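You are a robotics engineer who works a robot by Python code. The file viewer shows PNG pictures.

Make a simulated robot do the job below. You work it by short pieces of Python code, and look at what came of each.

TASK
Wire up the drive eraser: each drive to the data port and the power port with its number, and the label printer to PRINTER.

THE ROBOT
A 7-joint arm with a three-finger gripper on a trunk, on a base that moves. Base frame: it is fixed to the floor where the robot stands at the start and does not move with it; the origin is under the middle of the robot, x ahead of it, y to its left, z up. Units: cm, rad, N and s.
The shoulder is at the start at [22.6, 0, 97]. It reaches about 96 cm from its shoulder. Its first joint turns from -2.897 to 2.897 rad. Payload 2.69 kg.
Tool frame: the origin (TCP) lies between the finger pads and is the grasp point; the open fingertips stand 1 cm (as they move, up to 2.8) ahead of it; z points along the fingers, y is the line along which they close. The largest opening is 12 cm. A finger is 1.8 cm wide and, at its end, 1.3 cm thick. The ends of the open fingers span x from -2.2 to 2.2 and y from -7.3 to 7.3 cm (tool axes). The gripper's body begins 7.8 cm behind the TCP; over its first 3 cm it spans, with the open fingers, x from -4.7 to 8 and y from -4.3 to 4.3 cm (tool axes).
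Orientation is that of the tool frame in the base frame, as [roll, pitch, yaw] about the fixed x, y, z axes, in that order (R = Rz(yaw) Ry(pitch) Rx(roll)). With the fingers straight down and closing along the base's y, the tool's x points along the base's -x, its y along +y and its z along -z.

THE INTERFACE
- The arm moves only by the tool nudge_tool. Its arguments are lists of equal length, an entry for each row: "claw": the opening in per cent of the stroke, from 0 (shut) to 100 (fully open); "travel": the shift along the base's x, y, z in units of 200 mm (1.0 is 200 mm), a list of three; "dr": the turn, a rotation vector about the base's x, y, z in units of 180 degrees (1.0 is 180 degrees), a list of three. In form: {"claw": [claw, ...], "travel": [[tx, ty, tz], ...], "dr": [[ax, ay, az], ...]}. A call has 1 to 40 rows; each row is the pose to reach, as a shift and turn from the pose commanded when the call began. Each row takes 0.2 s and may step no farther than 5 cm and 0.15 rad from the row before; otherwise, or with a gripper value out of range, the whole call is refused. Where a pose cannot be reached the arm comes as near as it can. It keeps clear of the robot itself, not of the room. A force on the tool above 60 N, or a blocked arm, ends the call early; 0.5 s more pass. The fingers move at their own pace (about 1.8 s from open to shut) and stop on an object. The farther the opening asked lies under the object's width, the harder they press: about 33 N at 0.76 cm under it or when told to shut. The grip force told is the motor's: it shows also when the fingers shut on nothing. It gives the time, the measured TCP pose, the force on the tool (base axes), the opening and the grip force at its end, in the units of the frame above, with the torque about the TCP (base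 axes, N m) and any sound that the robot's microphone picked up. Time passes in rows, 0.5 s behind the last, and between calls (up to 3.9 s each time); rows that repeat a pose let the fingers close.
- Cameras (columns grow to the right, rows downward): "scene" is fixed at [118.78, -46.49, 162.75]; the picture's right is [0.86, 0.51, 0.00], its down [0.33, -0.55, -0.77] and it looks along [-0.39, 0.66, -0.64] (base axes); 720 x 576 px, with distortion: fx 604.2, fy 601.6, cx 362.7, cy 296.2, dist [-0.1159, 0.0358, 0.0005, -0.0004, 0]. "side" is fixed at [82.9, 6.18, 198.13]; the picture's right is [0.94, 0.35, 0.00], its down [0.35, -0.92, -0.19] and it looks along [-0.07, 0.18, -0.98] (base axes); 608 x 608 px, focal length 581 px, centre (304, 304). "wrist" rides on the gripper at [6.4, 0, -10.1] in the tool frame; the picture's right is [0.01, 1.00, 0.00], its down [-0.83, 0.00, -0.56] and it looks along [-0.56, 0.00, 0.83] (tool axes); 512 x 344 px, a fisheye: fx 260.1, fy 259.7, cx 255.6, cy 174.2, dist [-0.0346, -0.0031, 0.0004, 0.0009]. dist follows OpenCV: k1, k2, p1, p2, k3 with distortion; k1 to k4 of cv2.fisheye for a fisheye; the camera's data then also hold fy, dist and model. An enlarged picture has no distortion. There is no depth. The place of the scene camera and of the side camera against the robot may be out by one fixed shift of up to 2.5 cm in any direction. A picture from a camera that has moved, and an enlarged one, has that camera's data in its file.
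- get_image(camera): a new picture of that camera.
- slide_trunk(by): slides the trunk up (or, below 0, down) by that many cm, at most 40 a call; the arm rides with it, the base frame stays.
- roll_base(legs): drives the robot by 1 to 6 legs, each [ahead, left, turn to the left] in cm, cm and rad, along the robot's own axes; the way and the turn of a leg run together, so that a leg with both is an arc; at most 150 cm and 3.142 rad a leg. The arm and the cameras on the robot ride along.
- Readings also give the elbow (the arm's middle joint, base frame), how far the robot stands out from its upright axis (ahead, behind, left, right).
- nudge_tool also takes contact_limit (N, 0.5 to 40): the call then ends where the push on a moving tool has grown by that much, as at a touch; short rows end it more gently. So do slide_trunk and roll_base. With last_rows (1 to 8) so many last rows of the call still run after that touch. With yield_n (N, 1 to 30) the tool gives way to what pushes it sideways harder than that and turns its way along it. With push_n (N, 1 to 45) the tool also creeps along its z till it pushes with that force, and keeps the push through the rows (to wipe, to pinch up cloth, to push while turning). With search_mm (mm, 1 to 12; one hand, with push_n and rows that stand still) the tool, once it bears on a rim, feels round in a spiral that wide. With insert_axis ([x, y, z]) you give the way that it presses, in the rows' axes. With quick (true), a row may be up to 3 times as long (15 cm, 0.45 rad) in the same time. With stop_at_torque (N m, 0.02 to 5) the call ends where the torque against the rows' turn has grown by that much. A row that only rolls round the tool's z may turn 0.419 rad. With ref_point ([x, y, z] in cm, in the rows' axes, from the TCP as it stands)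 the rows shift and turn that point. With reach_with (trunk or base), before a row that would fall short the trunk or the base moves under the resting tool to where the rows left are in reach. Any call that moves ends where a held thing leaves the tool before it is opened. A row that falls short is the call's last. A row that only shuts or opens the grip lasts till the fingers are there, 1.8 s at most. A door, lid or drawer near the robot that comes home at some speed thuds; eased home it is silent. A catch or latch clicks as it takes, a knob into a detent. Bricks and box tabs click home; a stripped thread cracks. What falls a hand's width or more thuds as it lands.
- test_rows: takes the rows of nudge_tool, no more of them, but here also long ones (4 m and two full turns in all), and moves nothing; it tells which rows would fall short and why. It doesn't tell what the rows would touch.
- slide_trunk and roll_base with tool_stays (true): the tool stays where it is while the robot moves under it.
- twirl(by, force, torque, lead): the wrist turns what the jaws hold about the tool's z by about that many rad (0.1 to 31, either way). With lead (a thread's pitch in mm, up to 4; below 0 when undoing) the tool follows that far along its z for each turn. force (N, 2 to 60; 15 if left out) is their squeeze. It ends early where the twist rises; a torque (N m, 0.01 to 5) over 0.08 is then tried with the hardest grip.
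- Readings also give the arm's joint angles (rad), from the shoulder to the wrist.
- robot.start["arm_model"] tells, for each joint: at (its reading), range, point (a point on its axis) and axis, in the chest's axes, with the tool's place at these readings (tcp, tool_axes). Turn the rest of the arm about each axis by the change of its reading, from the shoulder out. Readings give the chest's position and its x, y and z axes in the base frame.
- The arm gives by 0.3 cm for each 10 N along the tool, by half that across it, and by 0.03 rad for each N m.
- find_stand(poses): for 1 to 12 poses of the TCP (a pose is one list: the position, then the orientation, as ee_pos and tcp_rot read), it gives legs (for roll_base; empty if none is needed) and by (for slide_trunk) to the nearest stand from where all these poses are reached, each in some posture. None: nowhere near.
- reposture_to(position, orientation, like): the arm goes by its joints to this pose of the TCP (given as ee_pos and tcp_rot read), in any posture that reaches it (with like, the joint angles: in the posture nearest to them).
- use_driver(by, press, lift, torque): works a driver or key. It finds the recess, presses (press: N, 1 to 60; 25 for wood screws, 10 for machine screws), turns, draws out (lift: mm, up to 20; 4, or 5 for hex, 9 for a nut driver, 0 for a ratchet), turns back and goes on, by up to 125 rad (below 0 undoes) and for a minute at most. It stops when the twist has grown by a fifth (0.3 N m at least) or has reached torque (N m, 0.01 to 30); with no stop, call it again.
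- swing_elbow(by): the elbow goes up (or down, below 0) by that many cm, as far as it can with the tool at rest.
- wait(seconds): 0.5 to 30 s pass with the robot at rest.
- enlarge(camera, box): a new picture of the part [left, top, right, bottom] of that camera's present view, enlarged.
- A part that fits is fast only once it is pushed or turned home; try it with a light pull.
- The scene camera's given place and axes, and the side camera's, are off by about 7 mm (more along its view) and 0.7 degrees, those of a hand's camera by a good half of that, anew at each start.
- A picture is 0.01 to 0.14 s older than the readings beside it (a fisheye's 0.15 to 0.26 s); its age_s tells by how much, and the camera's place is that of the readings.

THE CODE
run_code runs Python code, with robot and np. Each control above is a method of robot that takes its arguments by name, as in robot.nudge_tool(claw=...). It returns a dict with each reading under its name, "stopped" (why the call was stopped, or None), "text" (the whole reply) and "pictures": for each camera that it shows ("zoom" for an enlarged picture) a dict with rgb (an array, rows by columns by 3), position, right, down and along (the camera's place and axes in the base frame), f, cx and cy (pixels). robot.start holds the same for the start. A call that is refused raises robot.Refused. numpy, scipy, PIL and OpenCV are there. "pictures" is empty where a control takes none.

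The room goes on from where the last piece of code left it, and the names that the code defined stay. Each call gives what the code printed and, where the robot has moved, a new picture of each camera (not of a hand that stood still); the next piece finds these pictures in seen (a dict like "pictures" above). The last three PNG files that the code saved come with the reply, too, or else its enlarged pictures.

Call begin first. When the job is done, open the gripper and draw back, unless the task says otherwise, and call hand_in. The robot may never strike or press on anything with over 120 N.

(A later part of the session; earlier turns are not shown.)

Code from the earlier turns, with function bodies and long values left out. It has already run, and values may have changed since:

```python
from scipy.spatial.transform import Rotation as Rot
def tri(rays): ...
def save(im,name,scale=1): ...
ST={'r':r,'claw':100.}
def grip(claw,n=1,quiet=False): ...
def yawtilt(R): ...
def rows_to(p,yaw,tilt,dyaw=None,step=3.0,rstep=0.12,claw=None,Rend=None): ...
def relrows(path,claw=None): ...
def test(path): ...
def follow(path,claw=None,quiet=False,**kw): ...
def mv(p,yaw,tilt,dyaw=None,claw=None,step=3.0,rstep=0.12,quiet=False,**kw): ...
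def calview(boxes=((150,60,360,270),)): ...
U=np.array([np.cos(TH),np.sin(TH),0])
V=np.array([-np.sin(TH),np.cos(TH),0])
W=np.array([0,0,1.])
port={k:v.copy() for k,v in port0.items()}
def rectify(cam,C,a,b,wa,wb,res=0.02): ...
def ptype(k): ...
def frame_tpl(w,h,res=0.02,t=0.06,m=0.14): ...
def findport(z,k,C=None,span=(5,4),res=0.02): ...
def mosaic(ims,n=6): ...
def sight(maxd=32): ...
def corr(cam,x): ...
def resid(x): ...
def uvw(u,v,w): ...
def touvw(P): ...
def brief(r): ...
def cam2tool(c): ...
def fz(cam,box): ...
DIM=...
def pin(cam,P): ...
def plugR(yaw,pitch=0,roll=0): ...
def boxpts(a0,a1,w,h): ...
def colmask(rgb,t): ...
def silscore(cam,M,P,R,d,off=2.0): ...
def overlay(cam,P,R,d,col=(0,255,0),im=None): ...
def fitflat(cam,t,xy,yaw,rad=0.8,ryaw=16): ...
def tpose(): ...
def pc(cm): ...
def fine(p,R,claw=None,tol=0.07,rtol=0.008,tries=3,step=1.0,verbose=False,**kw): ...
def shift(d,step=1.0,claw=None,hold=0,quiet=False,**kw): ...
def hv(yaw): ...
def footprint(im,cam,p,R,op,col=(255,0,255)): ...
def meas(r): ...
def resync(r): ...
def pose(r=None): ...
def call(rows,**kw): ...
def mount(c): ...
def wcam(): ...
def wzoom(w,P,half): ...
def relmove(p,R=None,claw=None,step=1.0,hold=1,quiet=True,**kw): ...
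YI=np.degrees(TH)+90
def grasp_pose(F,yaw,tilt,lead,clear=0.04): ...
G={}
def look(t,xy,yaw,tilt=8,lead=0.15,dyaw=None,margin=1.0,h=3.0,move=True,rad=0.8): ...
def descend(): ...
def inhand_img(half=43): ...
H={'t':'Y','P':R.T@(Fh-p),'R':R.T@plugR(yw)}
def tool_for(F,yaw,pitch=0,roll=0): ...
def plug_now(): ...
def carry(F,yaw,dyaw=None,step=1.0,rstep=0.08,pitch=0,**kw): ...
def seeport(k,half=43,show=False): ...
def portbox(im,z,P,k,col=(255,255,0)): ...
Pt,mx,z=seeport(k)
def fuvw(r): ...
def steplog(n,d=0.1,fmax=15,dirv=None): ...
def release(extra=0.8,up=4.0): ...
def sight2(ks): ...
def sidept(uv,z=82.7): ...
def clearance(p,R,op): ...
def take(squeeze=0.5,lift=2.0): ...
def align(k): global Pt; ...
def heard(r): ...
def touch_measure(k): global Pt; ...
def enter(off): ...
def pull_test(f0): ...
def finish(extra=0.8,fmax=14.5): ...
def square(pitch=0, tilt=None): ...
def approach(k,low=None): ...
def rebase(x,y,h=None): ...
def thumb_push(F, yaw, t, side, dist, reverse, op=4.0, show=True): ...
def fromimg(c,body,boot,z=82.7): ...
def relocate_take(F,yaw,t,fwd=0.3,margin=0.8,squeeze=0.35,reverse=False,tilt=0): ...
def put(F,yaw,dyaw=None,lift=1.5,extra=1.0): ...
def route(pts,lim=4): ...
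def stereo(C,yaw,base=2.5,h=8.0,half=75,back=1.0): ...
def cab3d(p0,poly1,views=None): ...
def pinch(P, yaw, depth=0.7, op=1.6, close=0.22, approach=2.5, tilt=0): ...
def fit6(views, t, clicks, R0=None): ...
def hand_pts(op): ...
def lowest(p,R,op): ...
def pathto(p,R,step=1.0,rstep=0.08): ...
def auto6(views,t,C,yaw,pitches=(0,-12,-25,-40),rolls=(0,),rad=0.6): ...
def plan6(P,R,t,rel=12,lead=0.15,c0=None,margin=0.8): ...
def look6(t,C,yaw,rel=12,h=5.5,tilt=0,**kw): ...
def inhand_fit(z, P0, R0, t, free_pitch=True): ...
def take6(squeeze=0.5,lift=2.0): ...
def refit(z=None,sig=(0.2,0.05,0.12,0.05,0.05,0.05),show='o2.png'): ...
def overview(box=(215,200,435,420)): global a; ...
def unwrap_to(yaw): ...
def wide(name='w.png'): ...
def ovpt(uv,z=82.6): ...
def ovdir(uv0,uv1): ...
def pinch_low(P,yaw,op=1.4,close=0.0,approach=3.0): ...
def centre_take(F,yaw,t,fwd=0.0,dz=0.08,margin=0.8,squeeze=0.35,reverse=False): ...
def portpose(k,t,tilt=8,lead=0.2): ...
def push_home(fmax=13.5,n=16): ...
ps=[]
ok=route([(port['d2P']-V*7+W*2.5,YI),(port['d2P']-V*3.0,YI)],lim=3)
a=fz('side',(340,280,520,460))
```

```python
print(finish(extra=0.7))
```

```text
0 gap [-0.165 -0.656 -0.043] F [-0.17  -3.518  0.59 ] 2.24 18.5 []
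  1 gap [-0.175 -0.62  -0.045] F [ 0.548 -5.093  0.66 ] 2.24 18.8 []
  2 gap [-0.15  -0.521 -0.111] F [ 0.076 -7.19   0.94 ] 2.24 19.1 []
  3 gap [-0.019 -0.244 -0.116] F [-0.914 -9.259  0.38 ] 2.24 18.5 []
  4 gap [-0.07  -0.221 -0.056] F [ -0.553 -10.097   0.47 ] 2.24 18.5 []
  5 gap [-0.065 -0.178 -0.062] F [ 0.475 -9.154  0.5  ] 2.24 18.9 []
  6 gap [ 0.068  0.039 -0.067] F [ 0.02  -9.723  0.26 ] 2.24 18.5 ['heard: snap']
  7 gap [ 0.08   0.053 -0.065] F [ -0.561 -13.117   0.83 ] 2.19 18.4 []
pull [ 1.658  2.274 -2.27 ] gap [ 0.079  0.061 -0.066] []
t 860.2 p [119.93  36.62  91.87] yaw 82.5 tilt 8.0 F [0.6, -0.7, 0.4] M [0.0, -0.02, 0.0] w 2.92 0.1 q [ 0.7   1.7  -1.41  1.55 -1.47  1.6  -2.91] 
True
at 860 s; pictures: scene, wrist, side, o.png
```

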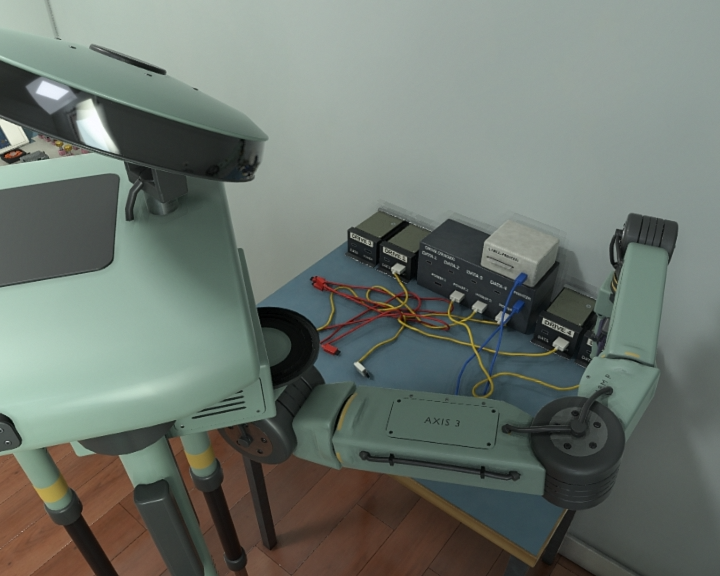

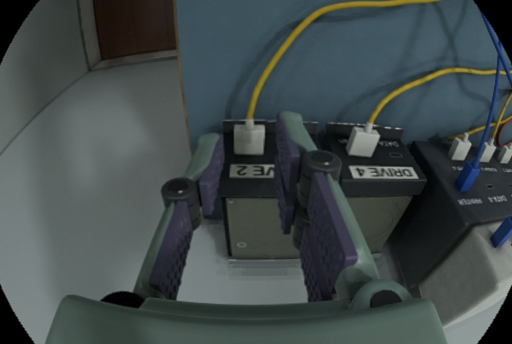

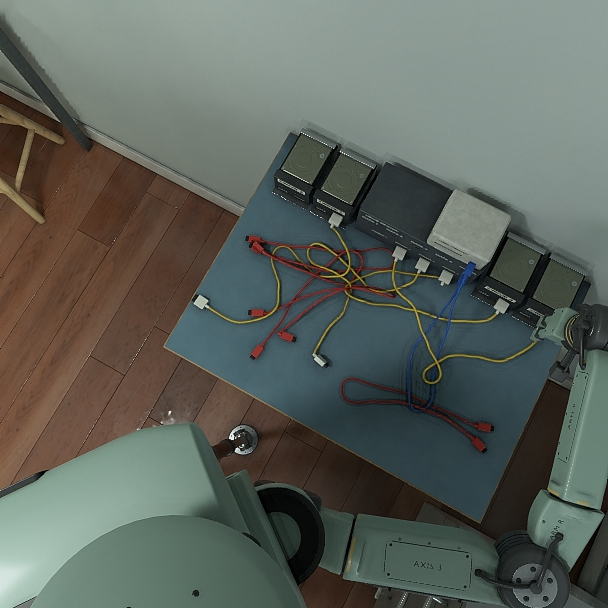

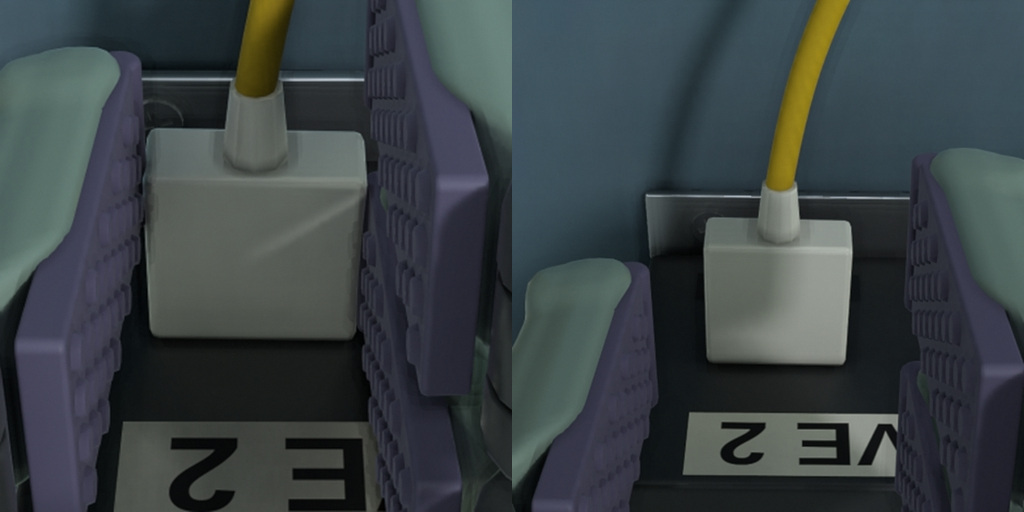

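```python
shift(-V*5+W*1,step=1.5,quiet=True)
c,y=fromimg(a,(733/1.5,746/1.5),(690/1.5,738/1.5));print(c,y)
look('R',c,y,tilt=8,lead=0.2,margin=0.8,dyaw=unwrap_to(y))
```

```text
[115.819  17.048  82.7  ] 9.996088717502143
plug [117.069  17.284  82.31 ] yaw 9.7 score 0.78 q [ 1.18  1.75 -1.43  2.25 -1.48  1.58 -1.43]
at 865 s; pictures: scene, wrist, side, o.png
```

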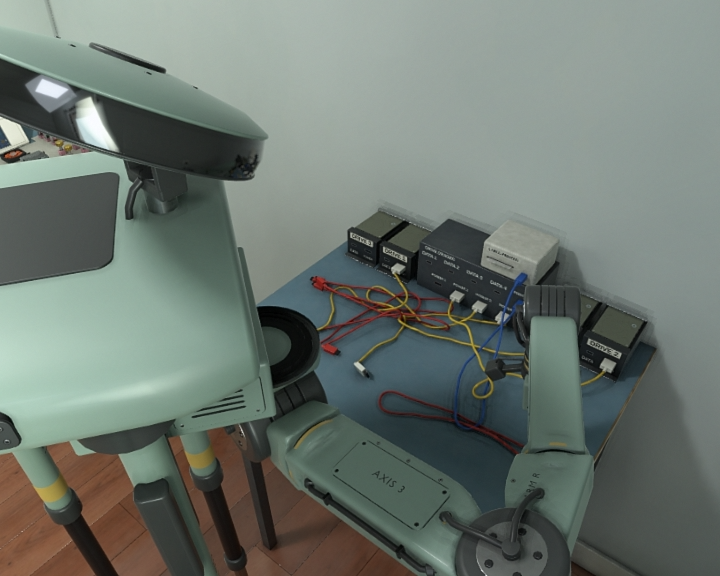

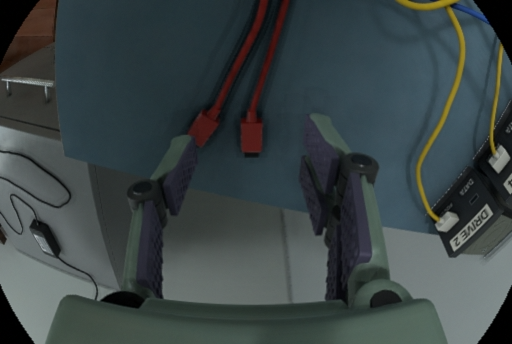

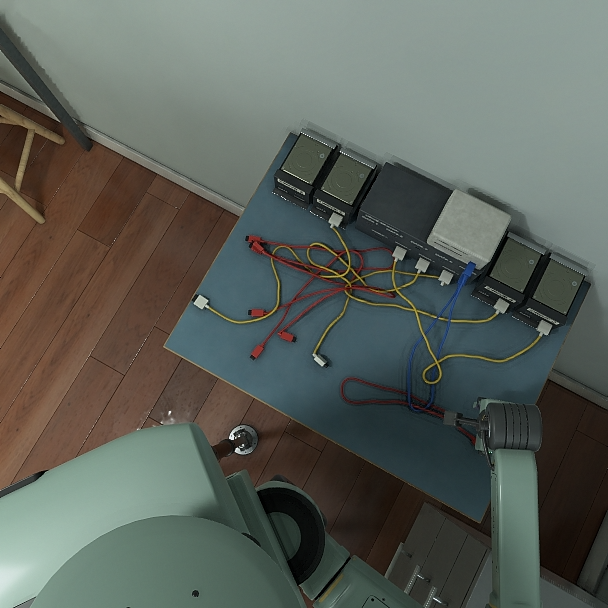

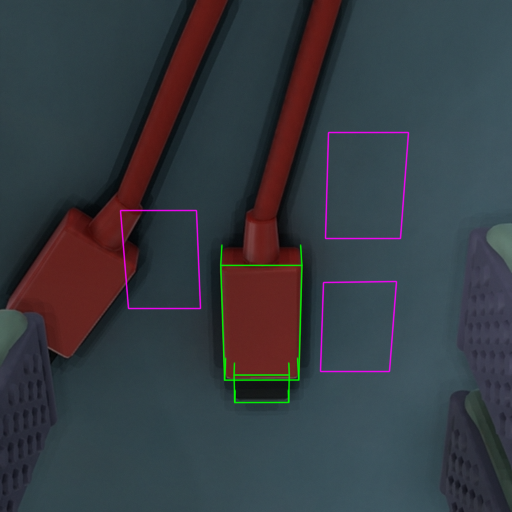

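```python
G['op']=1.4+0.45
ok=take();square(0)
```

```text
second look [-0.012  0.108  0.   ] 0.2 0.78
t 869.1 p [114.43  16.95  85.26] yaw 9.8 tilt 8.0 F [0.4, 0.2, 0.7] M [-0.03, 0.01, 0.02] w 1.84 0.1 q [ 1.17  1.73 -1.5   2.26 -1.55  1.55 -1.41] 
t 871.3 p [114.4   16.98  85.29] yaw 9.8 tilt 8.1 F [0.23, 0.12, 0.31] M [0.0, -0.01, -0.02] w 1.42 18.3 q [ 1.16  1.73 -1.51  2.26 -1.54  1.55 -1.41] 
in hand [-2.296 -0.206  3.291] yaw off -4.8 score 0.74
t 872.7 p [114.33  16.9   87.26] yaw 9.8 tilt 8.1 F [0.9, 0.3, -0.3] M [-0.03, -0.04, 0.03] w 1.42 18.1 q [ 1.16  1.75 -1.46  2.25 -1.5   1.57 -1.42]
at 873 s; pictures: scene, wrist, side, o.png
```

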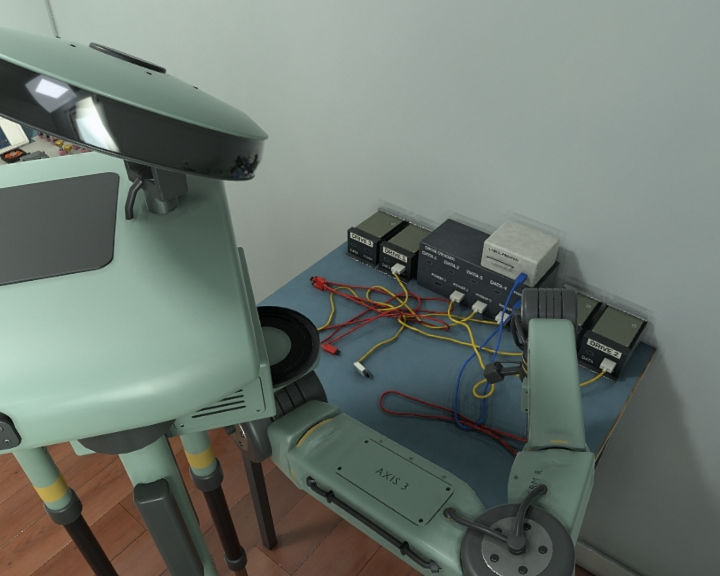

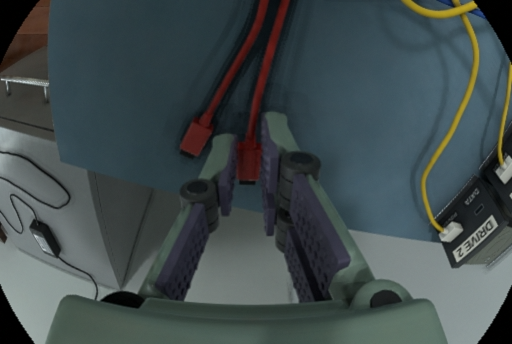

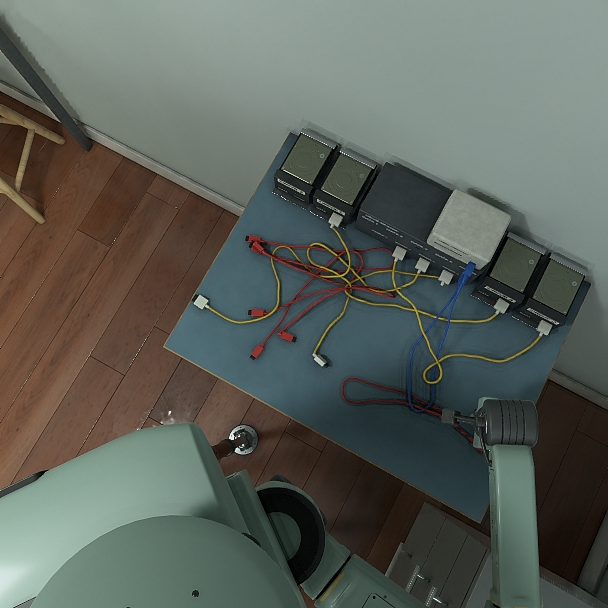

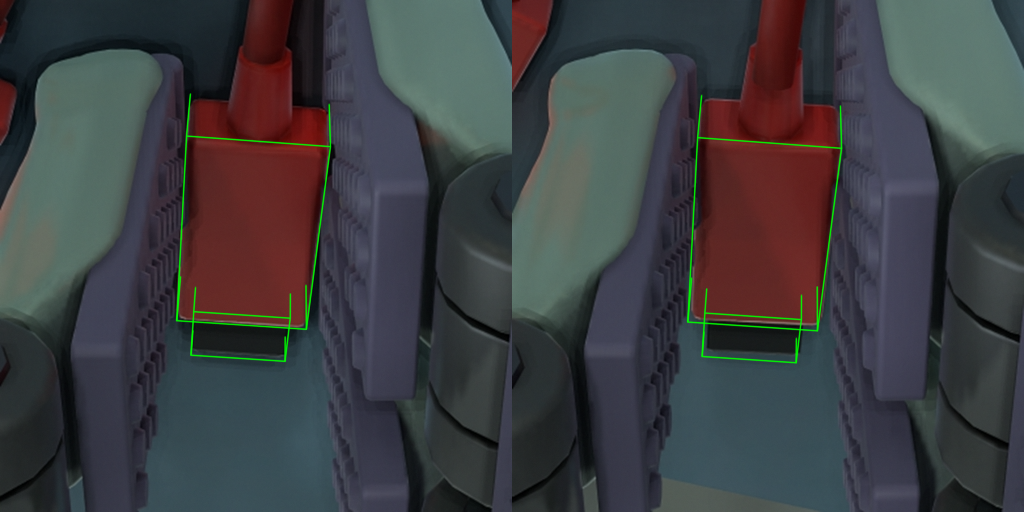

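```python
def take(squeeze=0.5,lift=2.0,touch=True):
    d=DIM[G['t']]
    grip(pc(G['op']),4,True)
    relmove(G['p']+[0,0,2.0],G['R'],hold=2)
    w=wcam();z=wzoom(w,G['F']-hv(G['yaw'])*1.2,43)
    F,yw,s=fitflat(z,G['t'],(G['F']-hv(G['yaw'])*d['L']/2)[:2],G['yaw'],rad=0.2,ryaw=0)
    dd=plugR(G['yaw']).T@(F-G['F']);print('second look',dd,'%.1f'%np.degrees(yw-G['yaw']),'%.2f'%s)
    if s>0.45 and np.abs(dd).max()<0.5:
        G['p']=G['p']+(F-G['F']);G['F']=F
    r=relmove(G['p']+[0,0,0.15],step=0.3,contact_limit=4,quiet=False)
    if r['stopped'] and pose()[0][2]-G['p'][2]>0.4:
        print('stopped high');save(inhand_img(60)['rgb'],'o.png');return False
    grip(pc(d['w']+0.3),2,True)
    if touch:
        for i in range(6):
            r=shift([0,0,-0.08],hold=3,quiet=True)
            if r['force'][2]>1.3:break
        print('touch-down',i,'dz %.2f'%(pose()[0][2]-G['p'][2]),r['force'])
        if r['force'][2]>2.5:shift([0,0,0.04],quiet=True)
    r=grip(pc(d['w']-squeeze),3)
    p,R=pose();zc=d['zc']
    z=inhand_img()
    F,yw,s=fitflat(z,G['t'],(G['F']-hv(G['yaw'])*d['L']/2)[:2],G['yaw'],rad=0.2,ryaw=0)
    H.update(t=G['t'],P=R.T@(F-p),R=R.T@plugR(yw));print('in hand',H['P'],'yaw off %.1f'%np.degrees(yw-yawtilt(R)[0]),'score %.2f'%s)
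    ims=[overlay(z,F,plugR(yw),d)]
    r=shift([0,0,lift],step=0.4)
    z=inhand_img();ims.append(overlay(z,*plug_now(),d));save(np.hstack(ims),'o.png')
    return True
put(np.array([117.3,20.0,0]),20,lift=0.3)
F,Rp=np.array([117.3,20.0,82.3]),plugR(np.radians(15))
look('R',F-Rp[:,0]*1.22,15,tilt=3,lead=0.15,margin=0.7)
```

```text
t 875.0 p [114.74  19.34  85.51] yaw 20.0 tilt 8.1 F [-0.2, 0.0, -0.6] M [-0.02, -0.01, 0.03] w 1.42 19.0 q [ 1.12  1.72 -1.5   2.21 -1.55  1.53 -1.59] 
t 875.5 p [114.44  19.21  85.34] yaw 20.0 tilt 8.1 F [-0.2, -0.3, -1.2] M [0.0, -0.05, 0.02] w 1.42 18.8 q [ 1.12  1.72 -1.51  2.21 -1.56  1.53 -1.59] 
plug [117.205  19.956  82.31 ] yaw 13.9 score 0.77 q [ 1.1   1.74 -1.45  2.13 -1.43  1.58 -1.56]
at 879 s; pictures: scene, wrist, side, o.png
```

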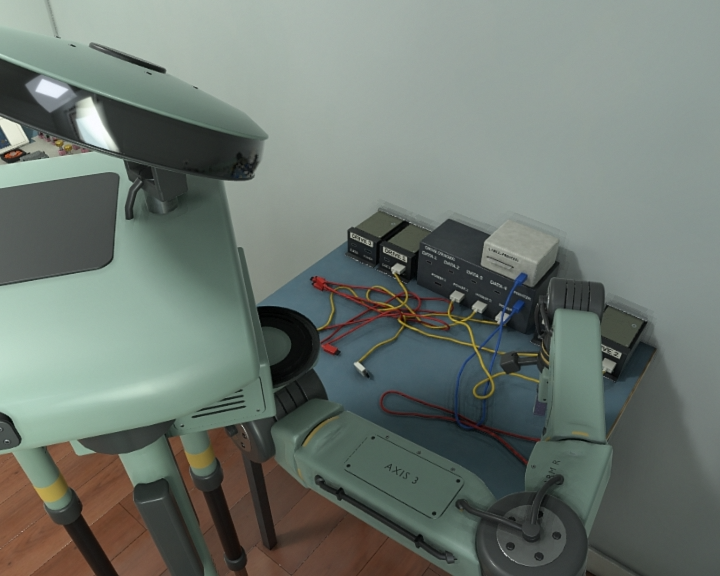

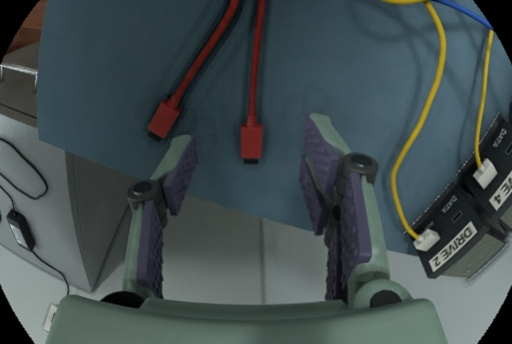

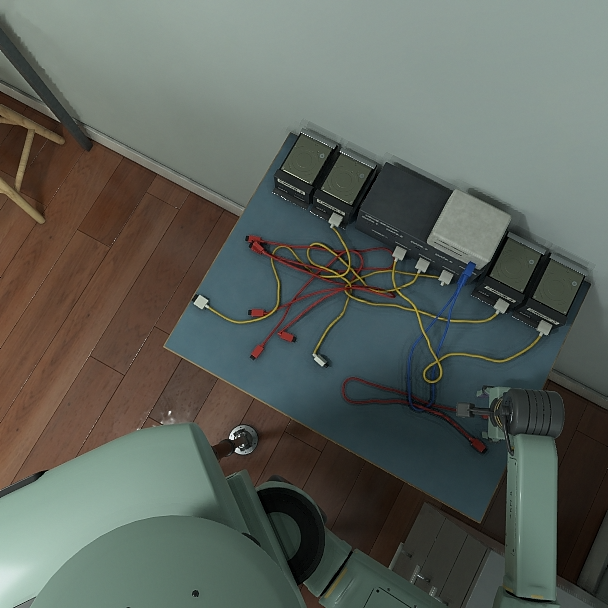

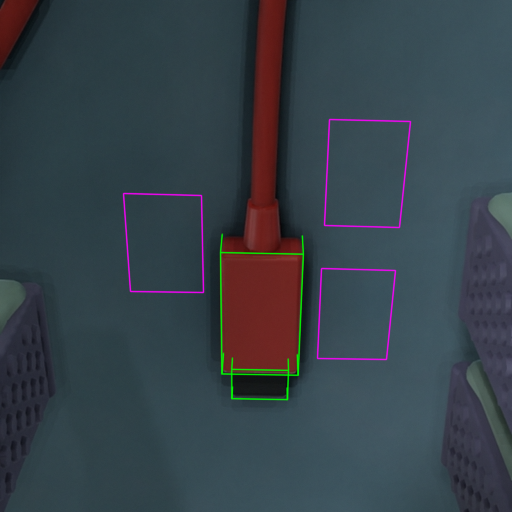

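```python
ok=take();print(H)
```

```text
second look [-0.04  -0.036  0.   ] -0.1 0.78
t 883.4 p [114.82  19.42  85.2 ] yaw 13.9 tilt 2.9 F [0.3, 0.5, -1.0] M [0.0, -0.01, -0.02] w 2.12 0.0 q [ 1.09  1.71 -1.51  2.14 -1.47  1.55 -1.54] 
touch-down 4 dz -0.15 [0.3, 0.9, 5.5]
t 890.2 p [114.81  19.46  84.83] yaw 13.9 tilt 2.8 F [0.01, 0.25, 2.67] M [0.04, 0.06, -0.02] w 1.4 19.6 q [ 1.1   1.7  -1.52  2.14 -1.48  1.54 -1.54] 
in hand [-2.373 -0.064  2.661] yaw off -0.7 score 0.75
t 891.5 p [114.61  19.4   86.76] yaw 13.9 tilt 2.8 F [-0.6, 0.0, 0.1] M [0.01, -0.04, -0.03] w 1.4 19.8 q [ 1.1   1.73 -1.48  2.13 -1.44  1.57 -1.54] 
{'t': 'R', 'P': array([-2.373, -0.064,  2.661]), 'R': array([[-0.999, -0.011, -0.049],
       [-0.011,  1.   ,  0.001],
       [ 0.049,  0.001, -0.999]])}
at 892 s; pictures: scene, wrist, side, o.png
```

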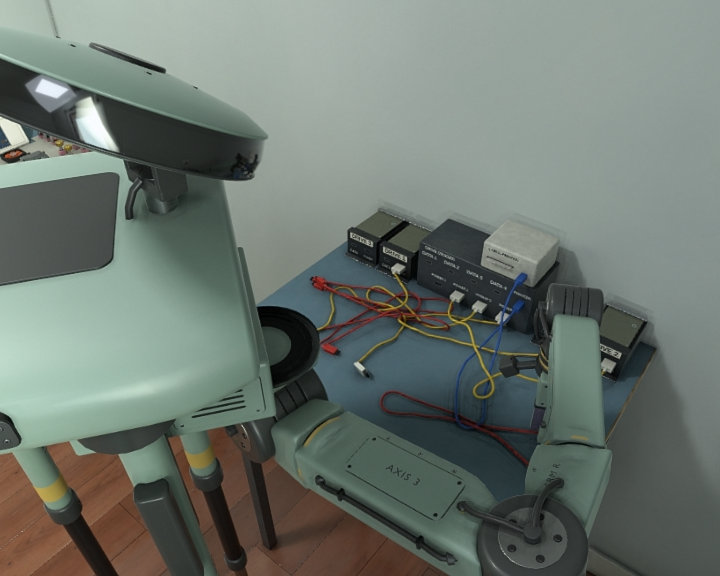

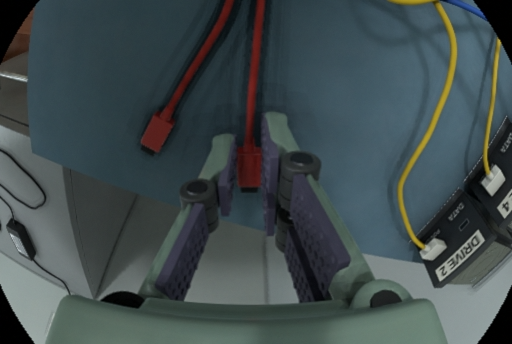

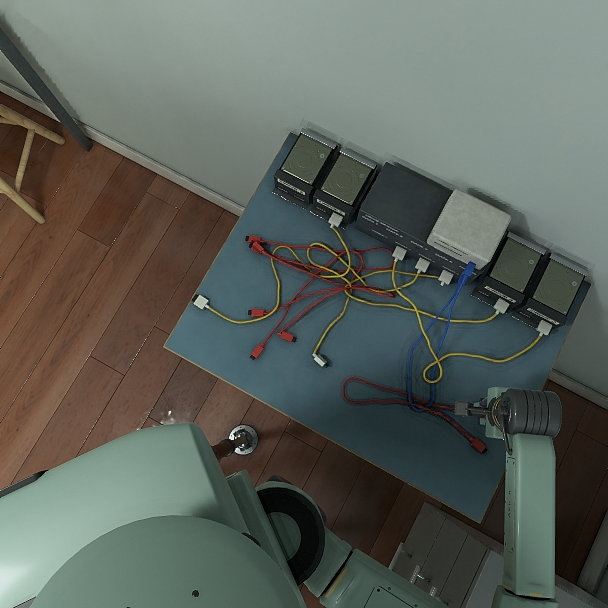

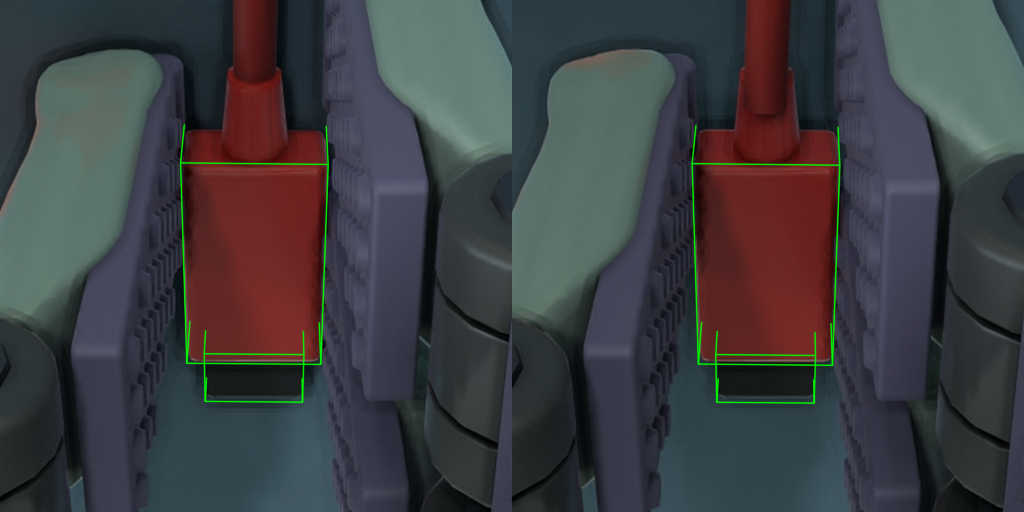

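```python
square(0)
ok=route([(np.array([122.5,25,86]),28),(np.array([122,32,88]),50)],lim=3)
a=fz('side',(330,280,540,490));save(a['rgb'],'ov.png',1.5)
```

```text
t 894.9 p [120.26  23.93  88.57] yaw 27.9 tilt 3.5 F [-0.2, -0.5, 0.8] M [0.0, -0.01, 0.04] w 1.4 19.8 q [ 1.    1.73 -1.47  1.89 -1.44  1.59 -1.93] 
t 898.0 p [120.31  29.99  90.57] yaw 50.2 tilt 2.9 F [0.7, 0.5, -0.2] M [0.04, 0.01, -0.02] w 1.4 19.7 q [ 0.83  1.73 -1.45  1.7  -1.43  1.63 -2.33]
at 898 s; pictures: scene, wrist, side, ov.png
```

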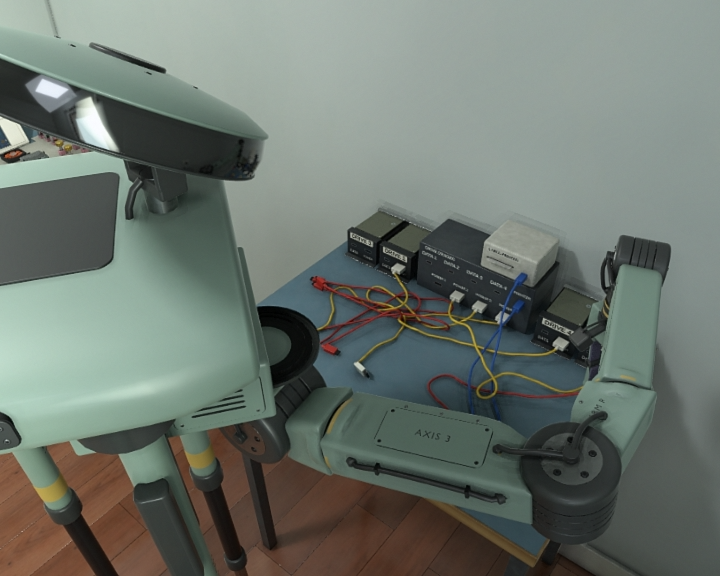

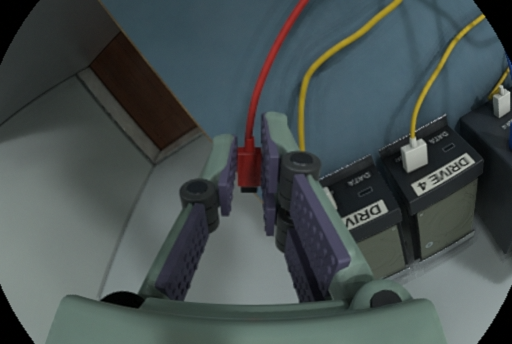

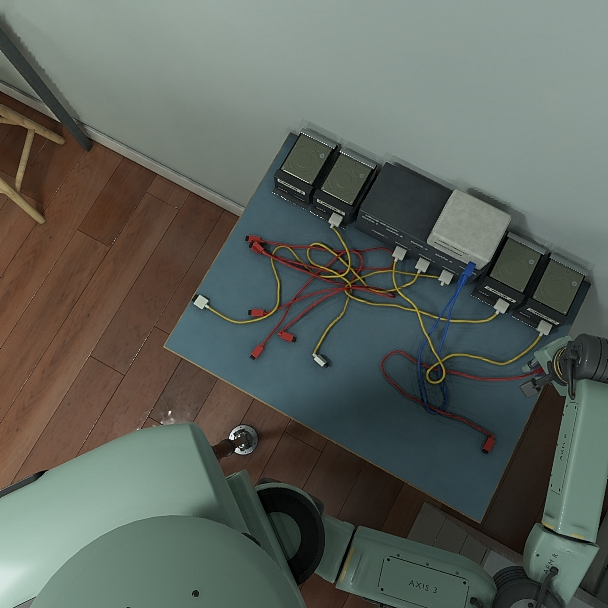

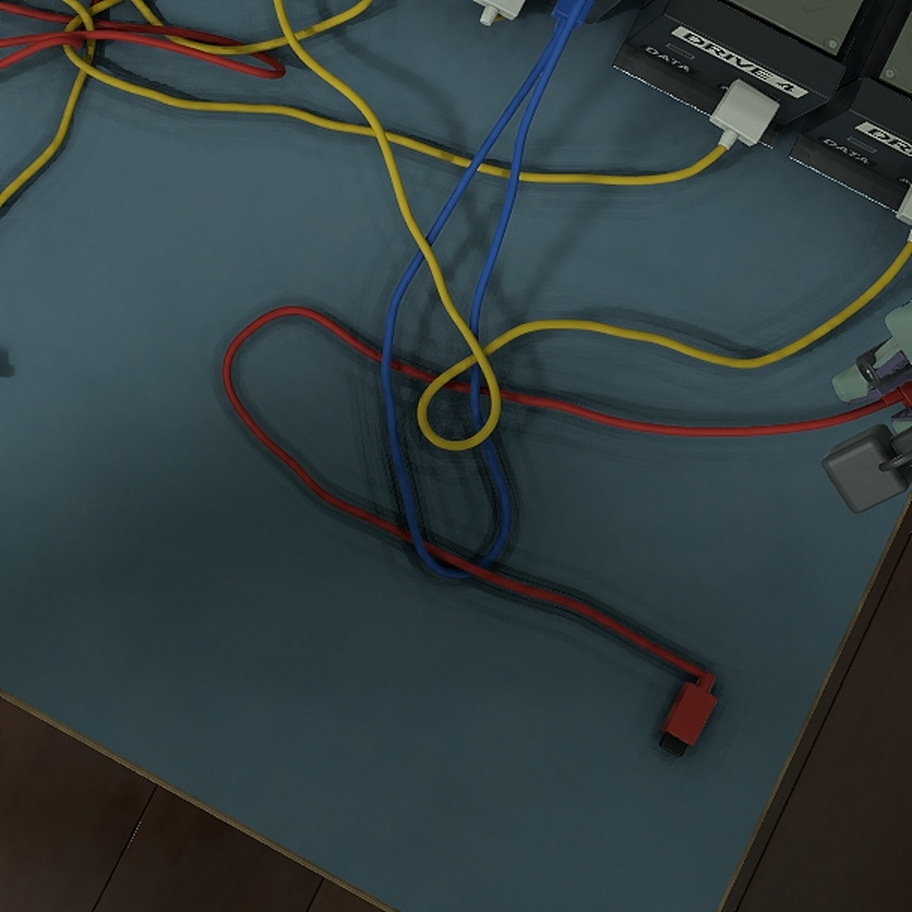

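```python
ok=route([(port['d2D']-V*3.0+W*3,YI),(port['d2D']-V*2.6,YI)],lim=3)
if ok:print(approach('d2D'))
```

```text
t 901.1 p [116.07  35.41  90.31] yaw 81.6 tilt 2.6 F [0.2, 0.3, -1.3] M [-0.01, -0.03, 0.0] w 1.4 19.5 q [ 0.67  1.71 -1.45  1.63 -1.44  1.64 -2.79] 
t 902.7 p [115.84  35.69  87.38] yaw 82.1 tilt 3.3 F [-0.8, 0.0, -0.8] M [0.01, -0.03, -0.01] w 1.4 19.4 q [ 0.67  1.67 -1.49  1.65 -1.48  1.59 -2.79] 
port d2D seen at [109.947  56.714  84.642] diff [-0.038  0.    -0.226] score 0.92 (1.04, 1)
t 906.2 p [116.34  37.67  86.77] yaw 82.1 tilt 2.9 F [-0.9, -1.5, -0.3] M [0.0, 0.01, 0.01] w 1.4 19.9 q [ 0.61  1.67 -1.5   1.57 -1.49  1.59 -2.82] STOP: stopped in row 8: the force on the tool changed by as much as was asked; the commanded pose now lies on the row's line, as far along as the tool got
touch: tip [110.065  56.74   84.292] port-tip [-0.095 -0.     0.486] port-stored [-0.015  0.026 -0.091] score 0.84 F [-0.092 -1.134  0.05 ]
t 909.7 p [116.39  37.56  87.43] yaw 82.0 tilt 2.9 F [-0.5, -1.2, 0.6] M [0.01, -0.01, -0.01] w 1.43 19.6 q [ 0.62  1.68 -1.5   1.57 -1.48  1.6  -2.82] STOP: stopped in row 3: the force on the tool changed by as much as was asked; the commanded pose now lies on the row's line, as far along as the tool got
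gap [ 0.082 -0.762  0.104] F [-0.026 -0.175 -0.26 ]
True
at 910 s; pictures: scene, wrist, side, o.png
```

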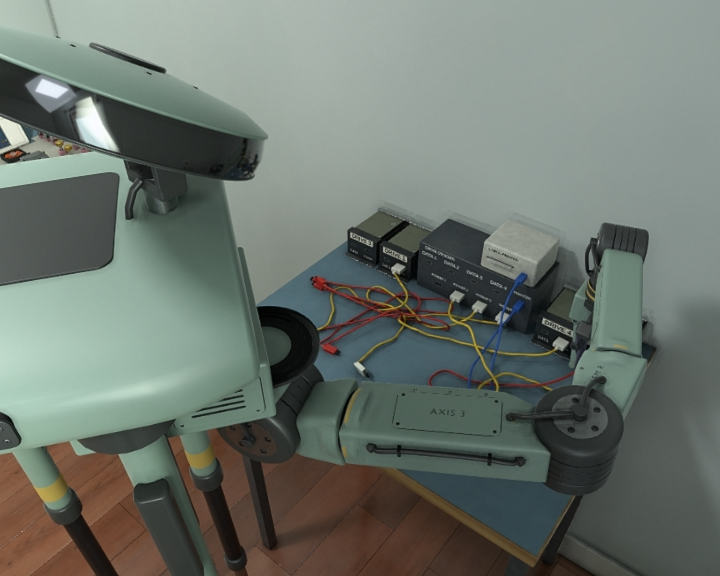

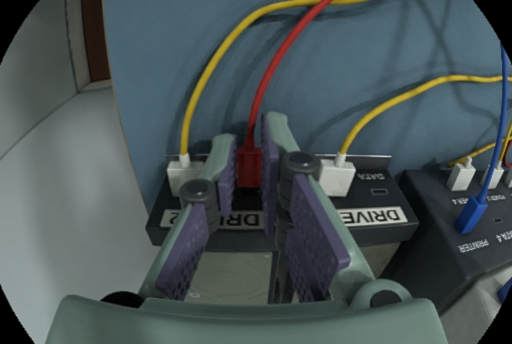

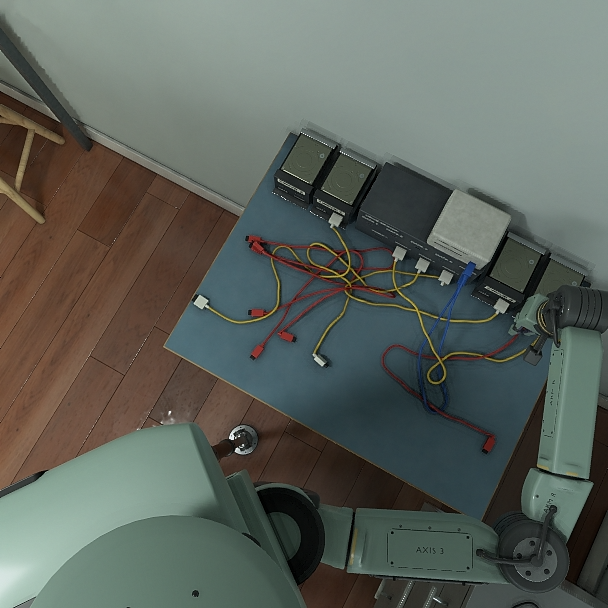

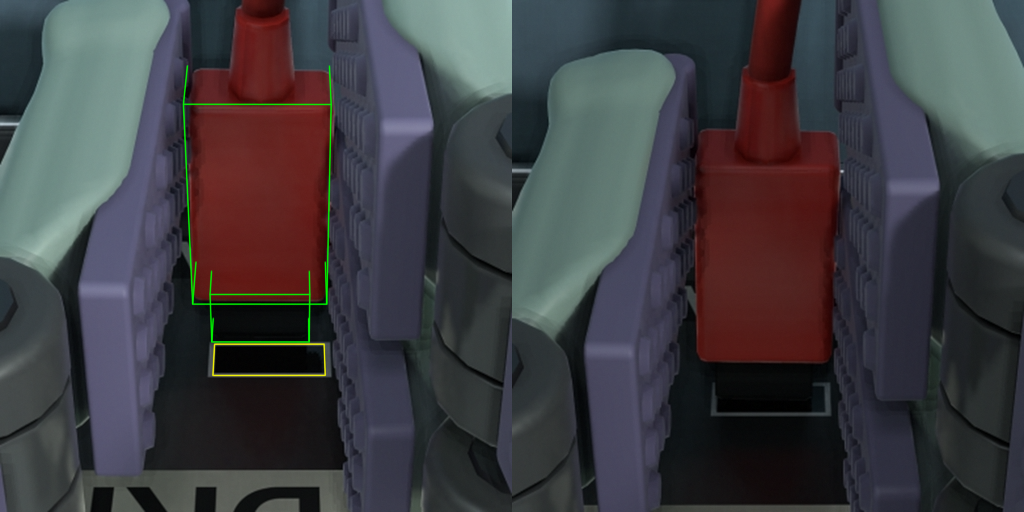

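```python
def recentre(du=0,dz=0,fw=0.55):
    shift(-V*0.15+U*du+W*dz,hold=1,quiet=True)
    r=shift(V*fw,step=0.1,contact_limit=3.5,quiet=True)
    r=grip(ST['claw'],2,True)
    z=inhand_img();g=touvw(plug_now()[0])-touvw(Pt);print('gap',g,'F',fuvw(r))
    save(z['rgb'],'o.png');return g
g=recentre(-0.085,-0.04)
```

```text
t 912.7 p [116.34  37.85  87.36] yaw 82.0 tilt 2.9 F [1.1, -0.3, -0.3] M [-0.04, -0.03, -0.02] w 1.43 20.0 q [ 0.61  1.67 -1.5   1.56 -1.48  1.6  -2.82] STOP: stopped in row 6: the force on the tool changed by as much as was asked; the commanded pose now lies on the row's line, as far along as the tool got
gap [ 0.027 -0.53   0.025] F [ 0.594  0.013 -0.23 ]
at 913 s; pictures: scene, wrist, side, o.png
```

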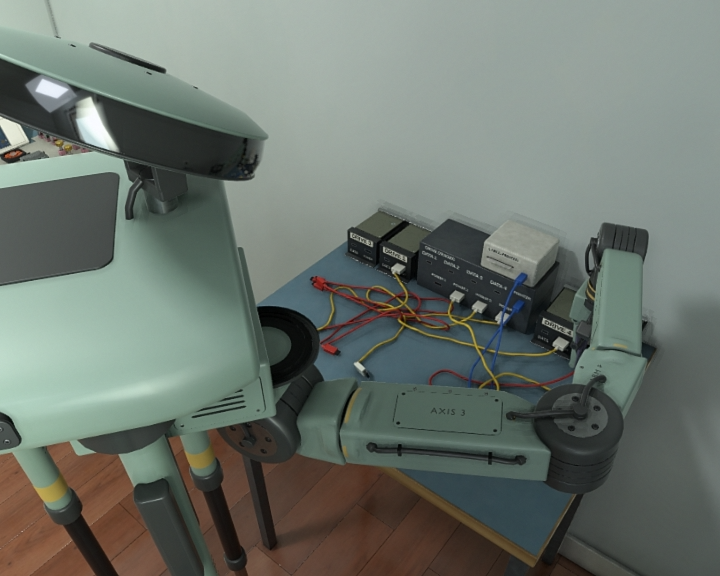

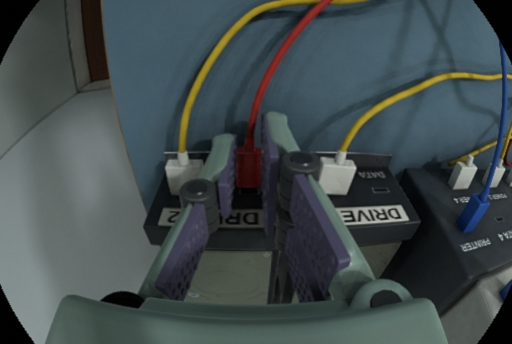

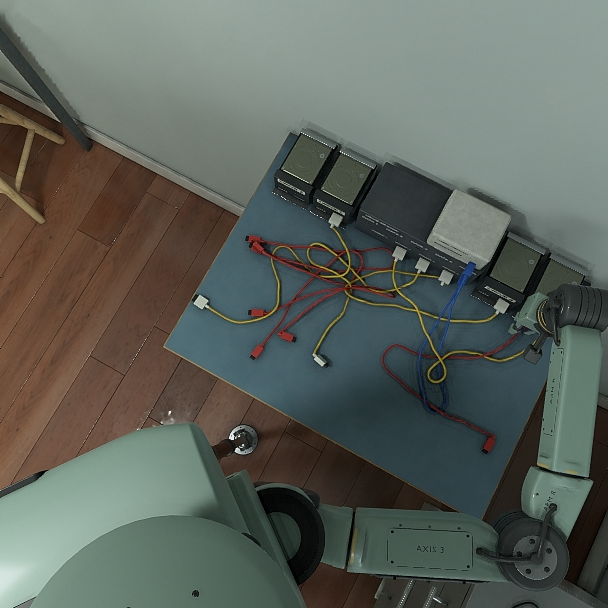

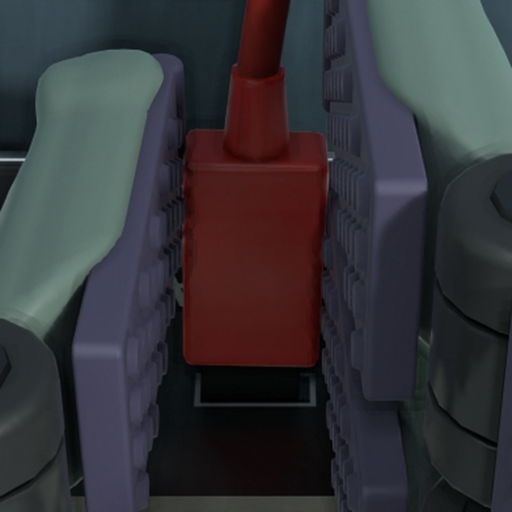

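```python
print(finish(extra=0.55,fmax=14))
```

```text
0 gap [-0.019 -0.484  0.038] F [ 1.292 -1.999  0.07 ] 1.43 19.3 []
  1 gap [-0.013 -0.461  0.051] F [ 0.132 -6.293  0.01 ] 1.43 19.7 []
  2 gap [ 0.042 -0.389 -0.057] F [-0.31  -8.527  0.51 ] 1.43 19.1 []
  3 gap [ 0.041 -0.373 -0.082] F [ -0.005 -10.12    1.8  ] 1.43 19.3 []
  4 gap [-0.164 -0.029  0.048] F [ -0.057 -10.249   1.84 ] 1.43 19.5 ['heard: snap']
  5 gap [-0.066  0.065 -0.132] F [ 0.336 -9.102  2.09 ] 1.43 19.4 []
  6 gap [-0.067  0.095 -0.124] F [ -0.292 -13.09    0.36 ] 1.43 19.8 []
pull [2.489 1.614 0.04 ] gap [-0.068  0.103 -0.125] []
t 924.0 p [116.07  37.4   91.46] yaw 81.9 tilt 3.0 F [0.7, 0.6, -0.1] M [0.02, 0.03, 0.02] w 1.92 0.1 q [ 0.62  1.73 -1.45  1.55 -1.43  1.65 -2.82] 
True
at 924 s; pictures: scene, wrist, side, o.png
```

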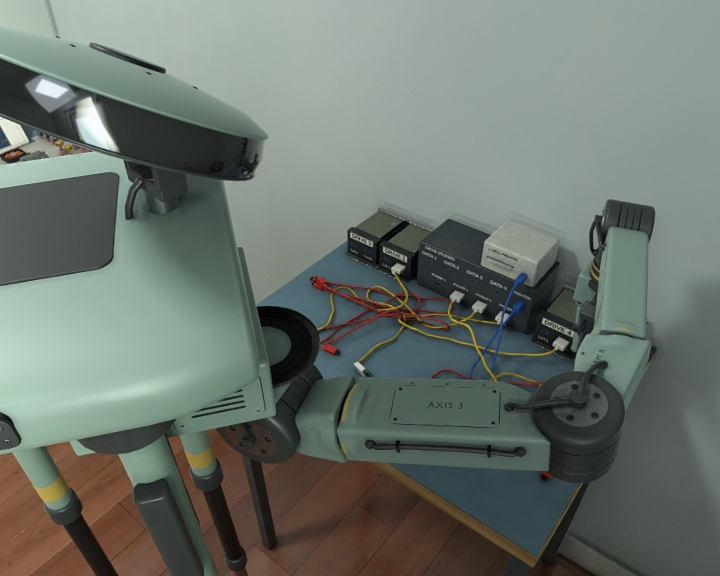

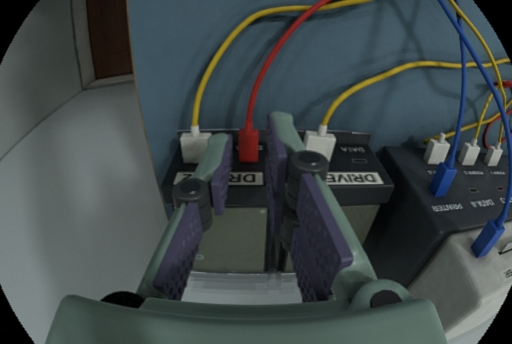

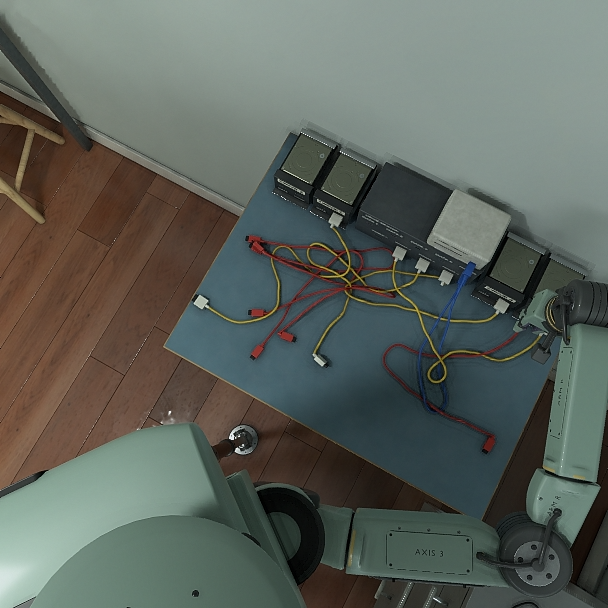

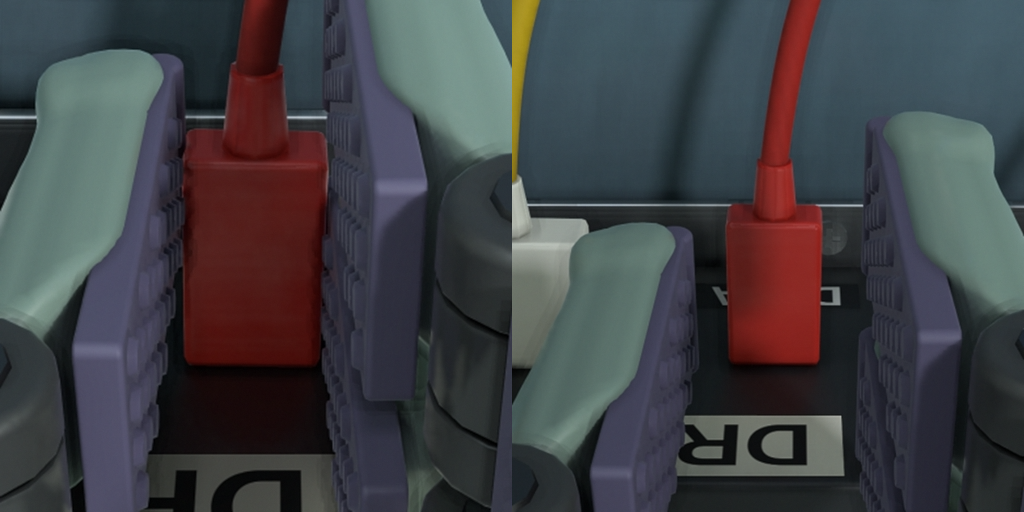

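```python
shift(-V*5+W*4,step=1.5,quiet=True)
mv([117,28,97],40,5,claw=50,quiet=True)
rebase(62,-34.5,50)
a=fz('side',(330,280,540,490));save(a['rgb'],'ov.png',1.5)
z=fz('scene',(370,280,560,470));save(z['rgb'],'a.png',1.3)
wide()
```

```text
t 931.1 p [117.11  28.08  96.93] yaw 40.3 tilt 4.9 F [-0.1, 0.3, -1.1] M [-0.01, 0.0, 0.0] w 6.01 0.1 q [ 0.73  1.83 -1.45  1.34 -1.4   1.68 -2.33] 
[61.8, -33.92, 0.875]
at 931 s; pictures: scene, wrist, side, ov.png, a.png, w.png
```

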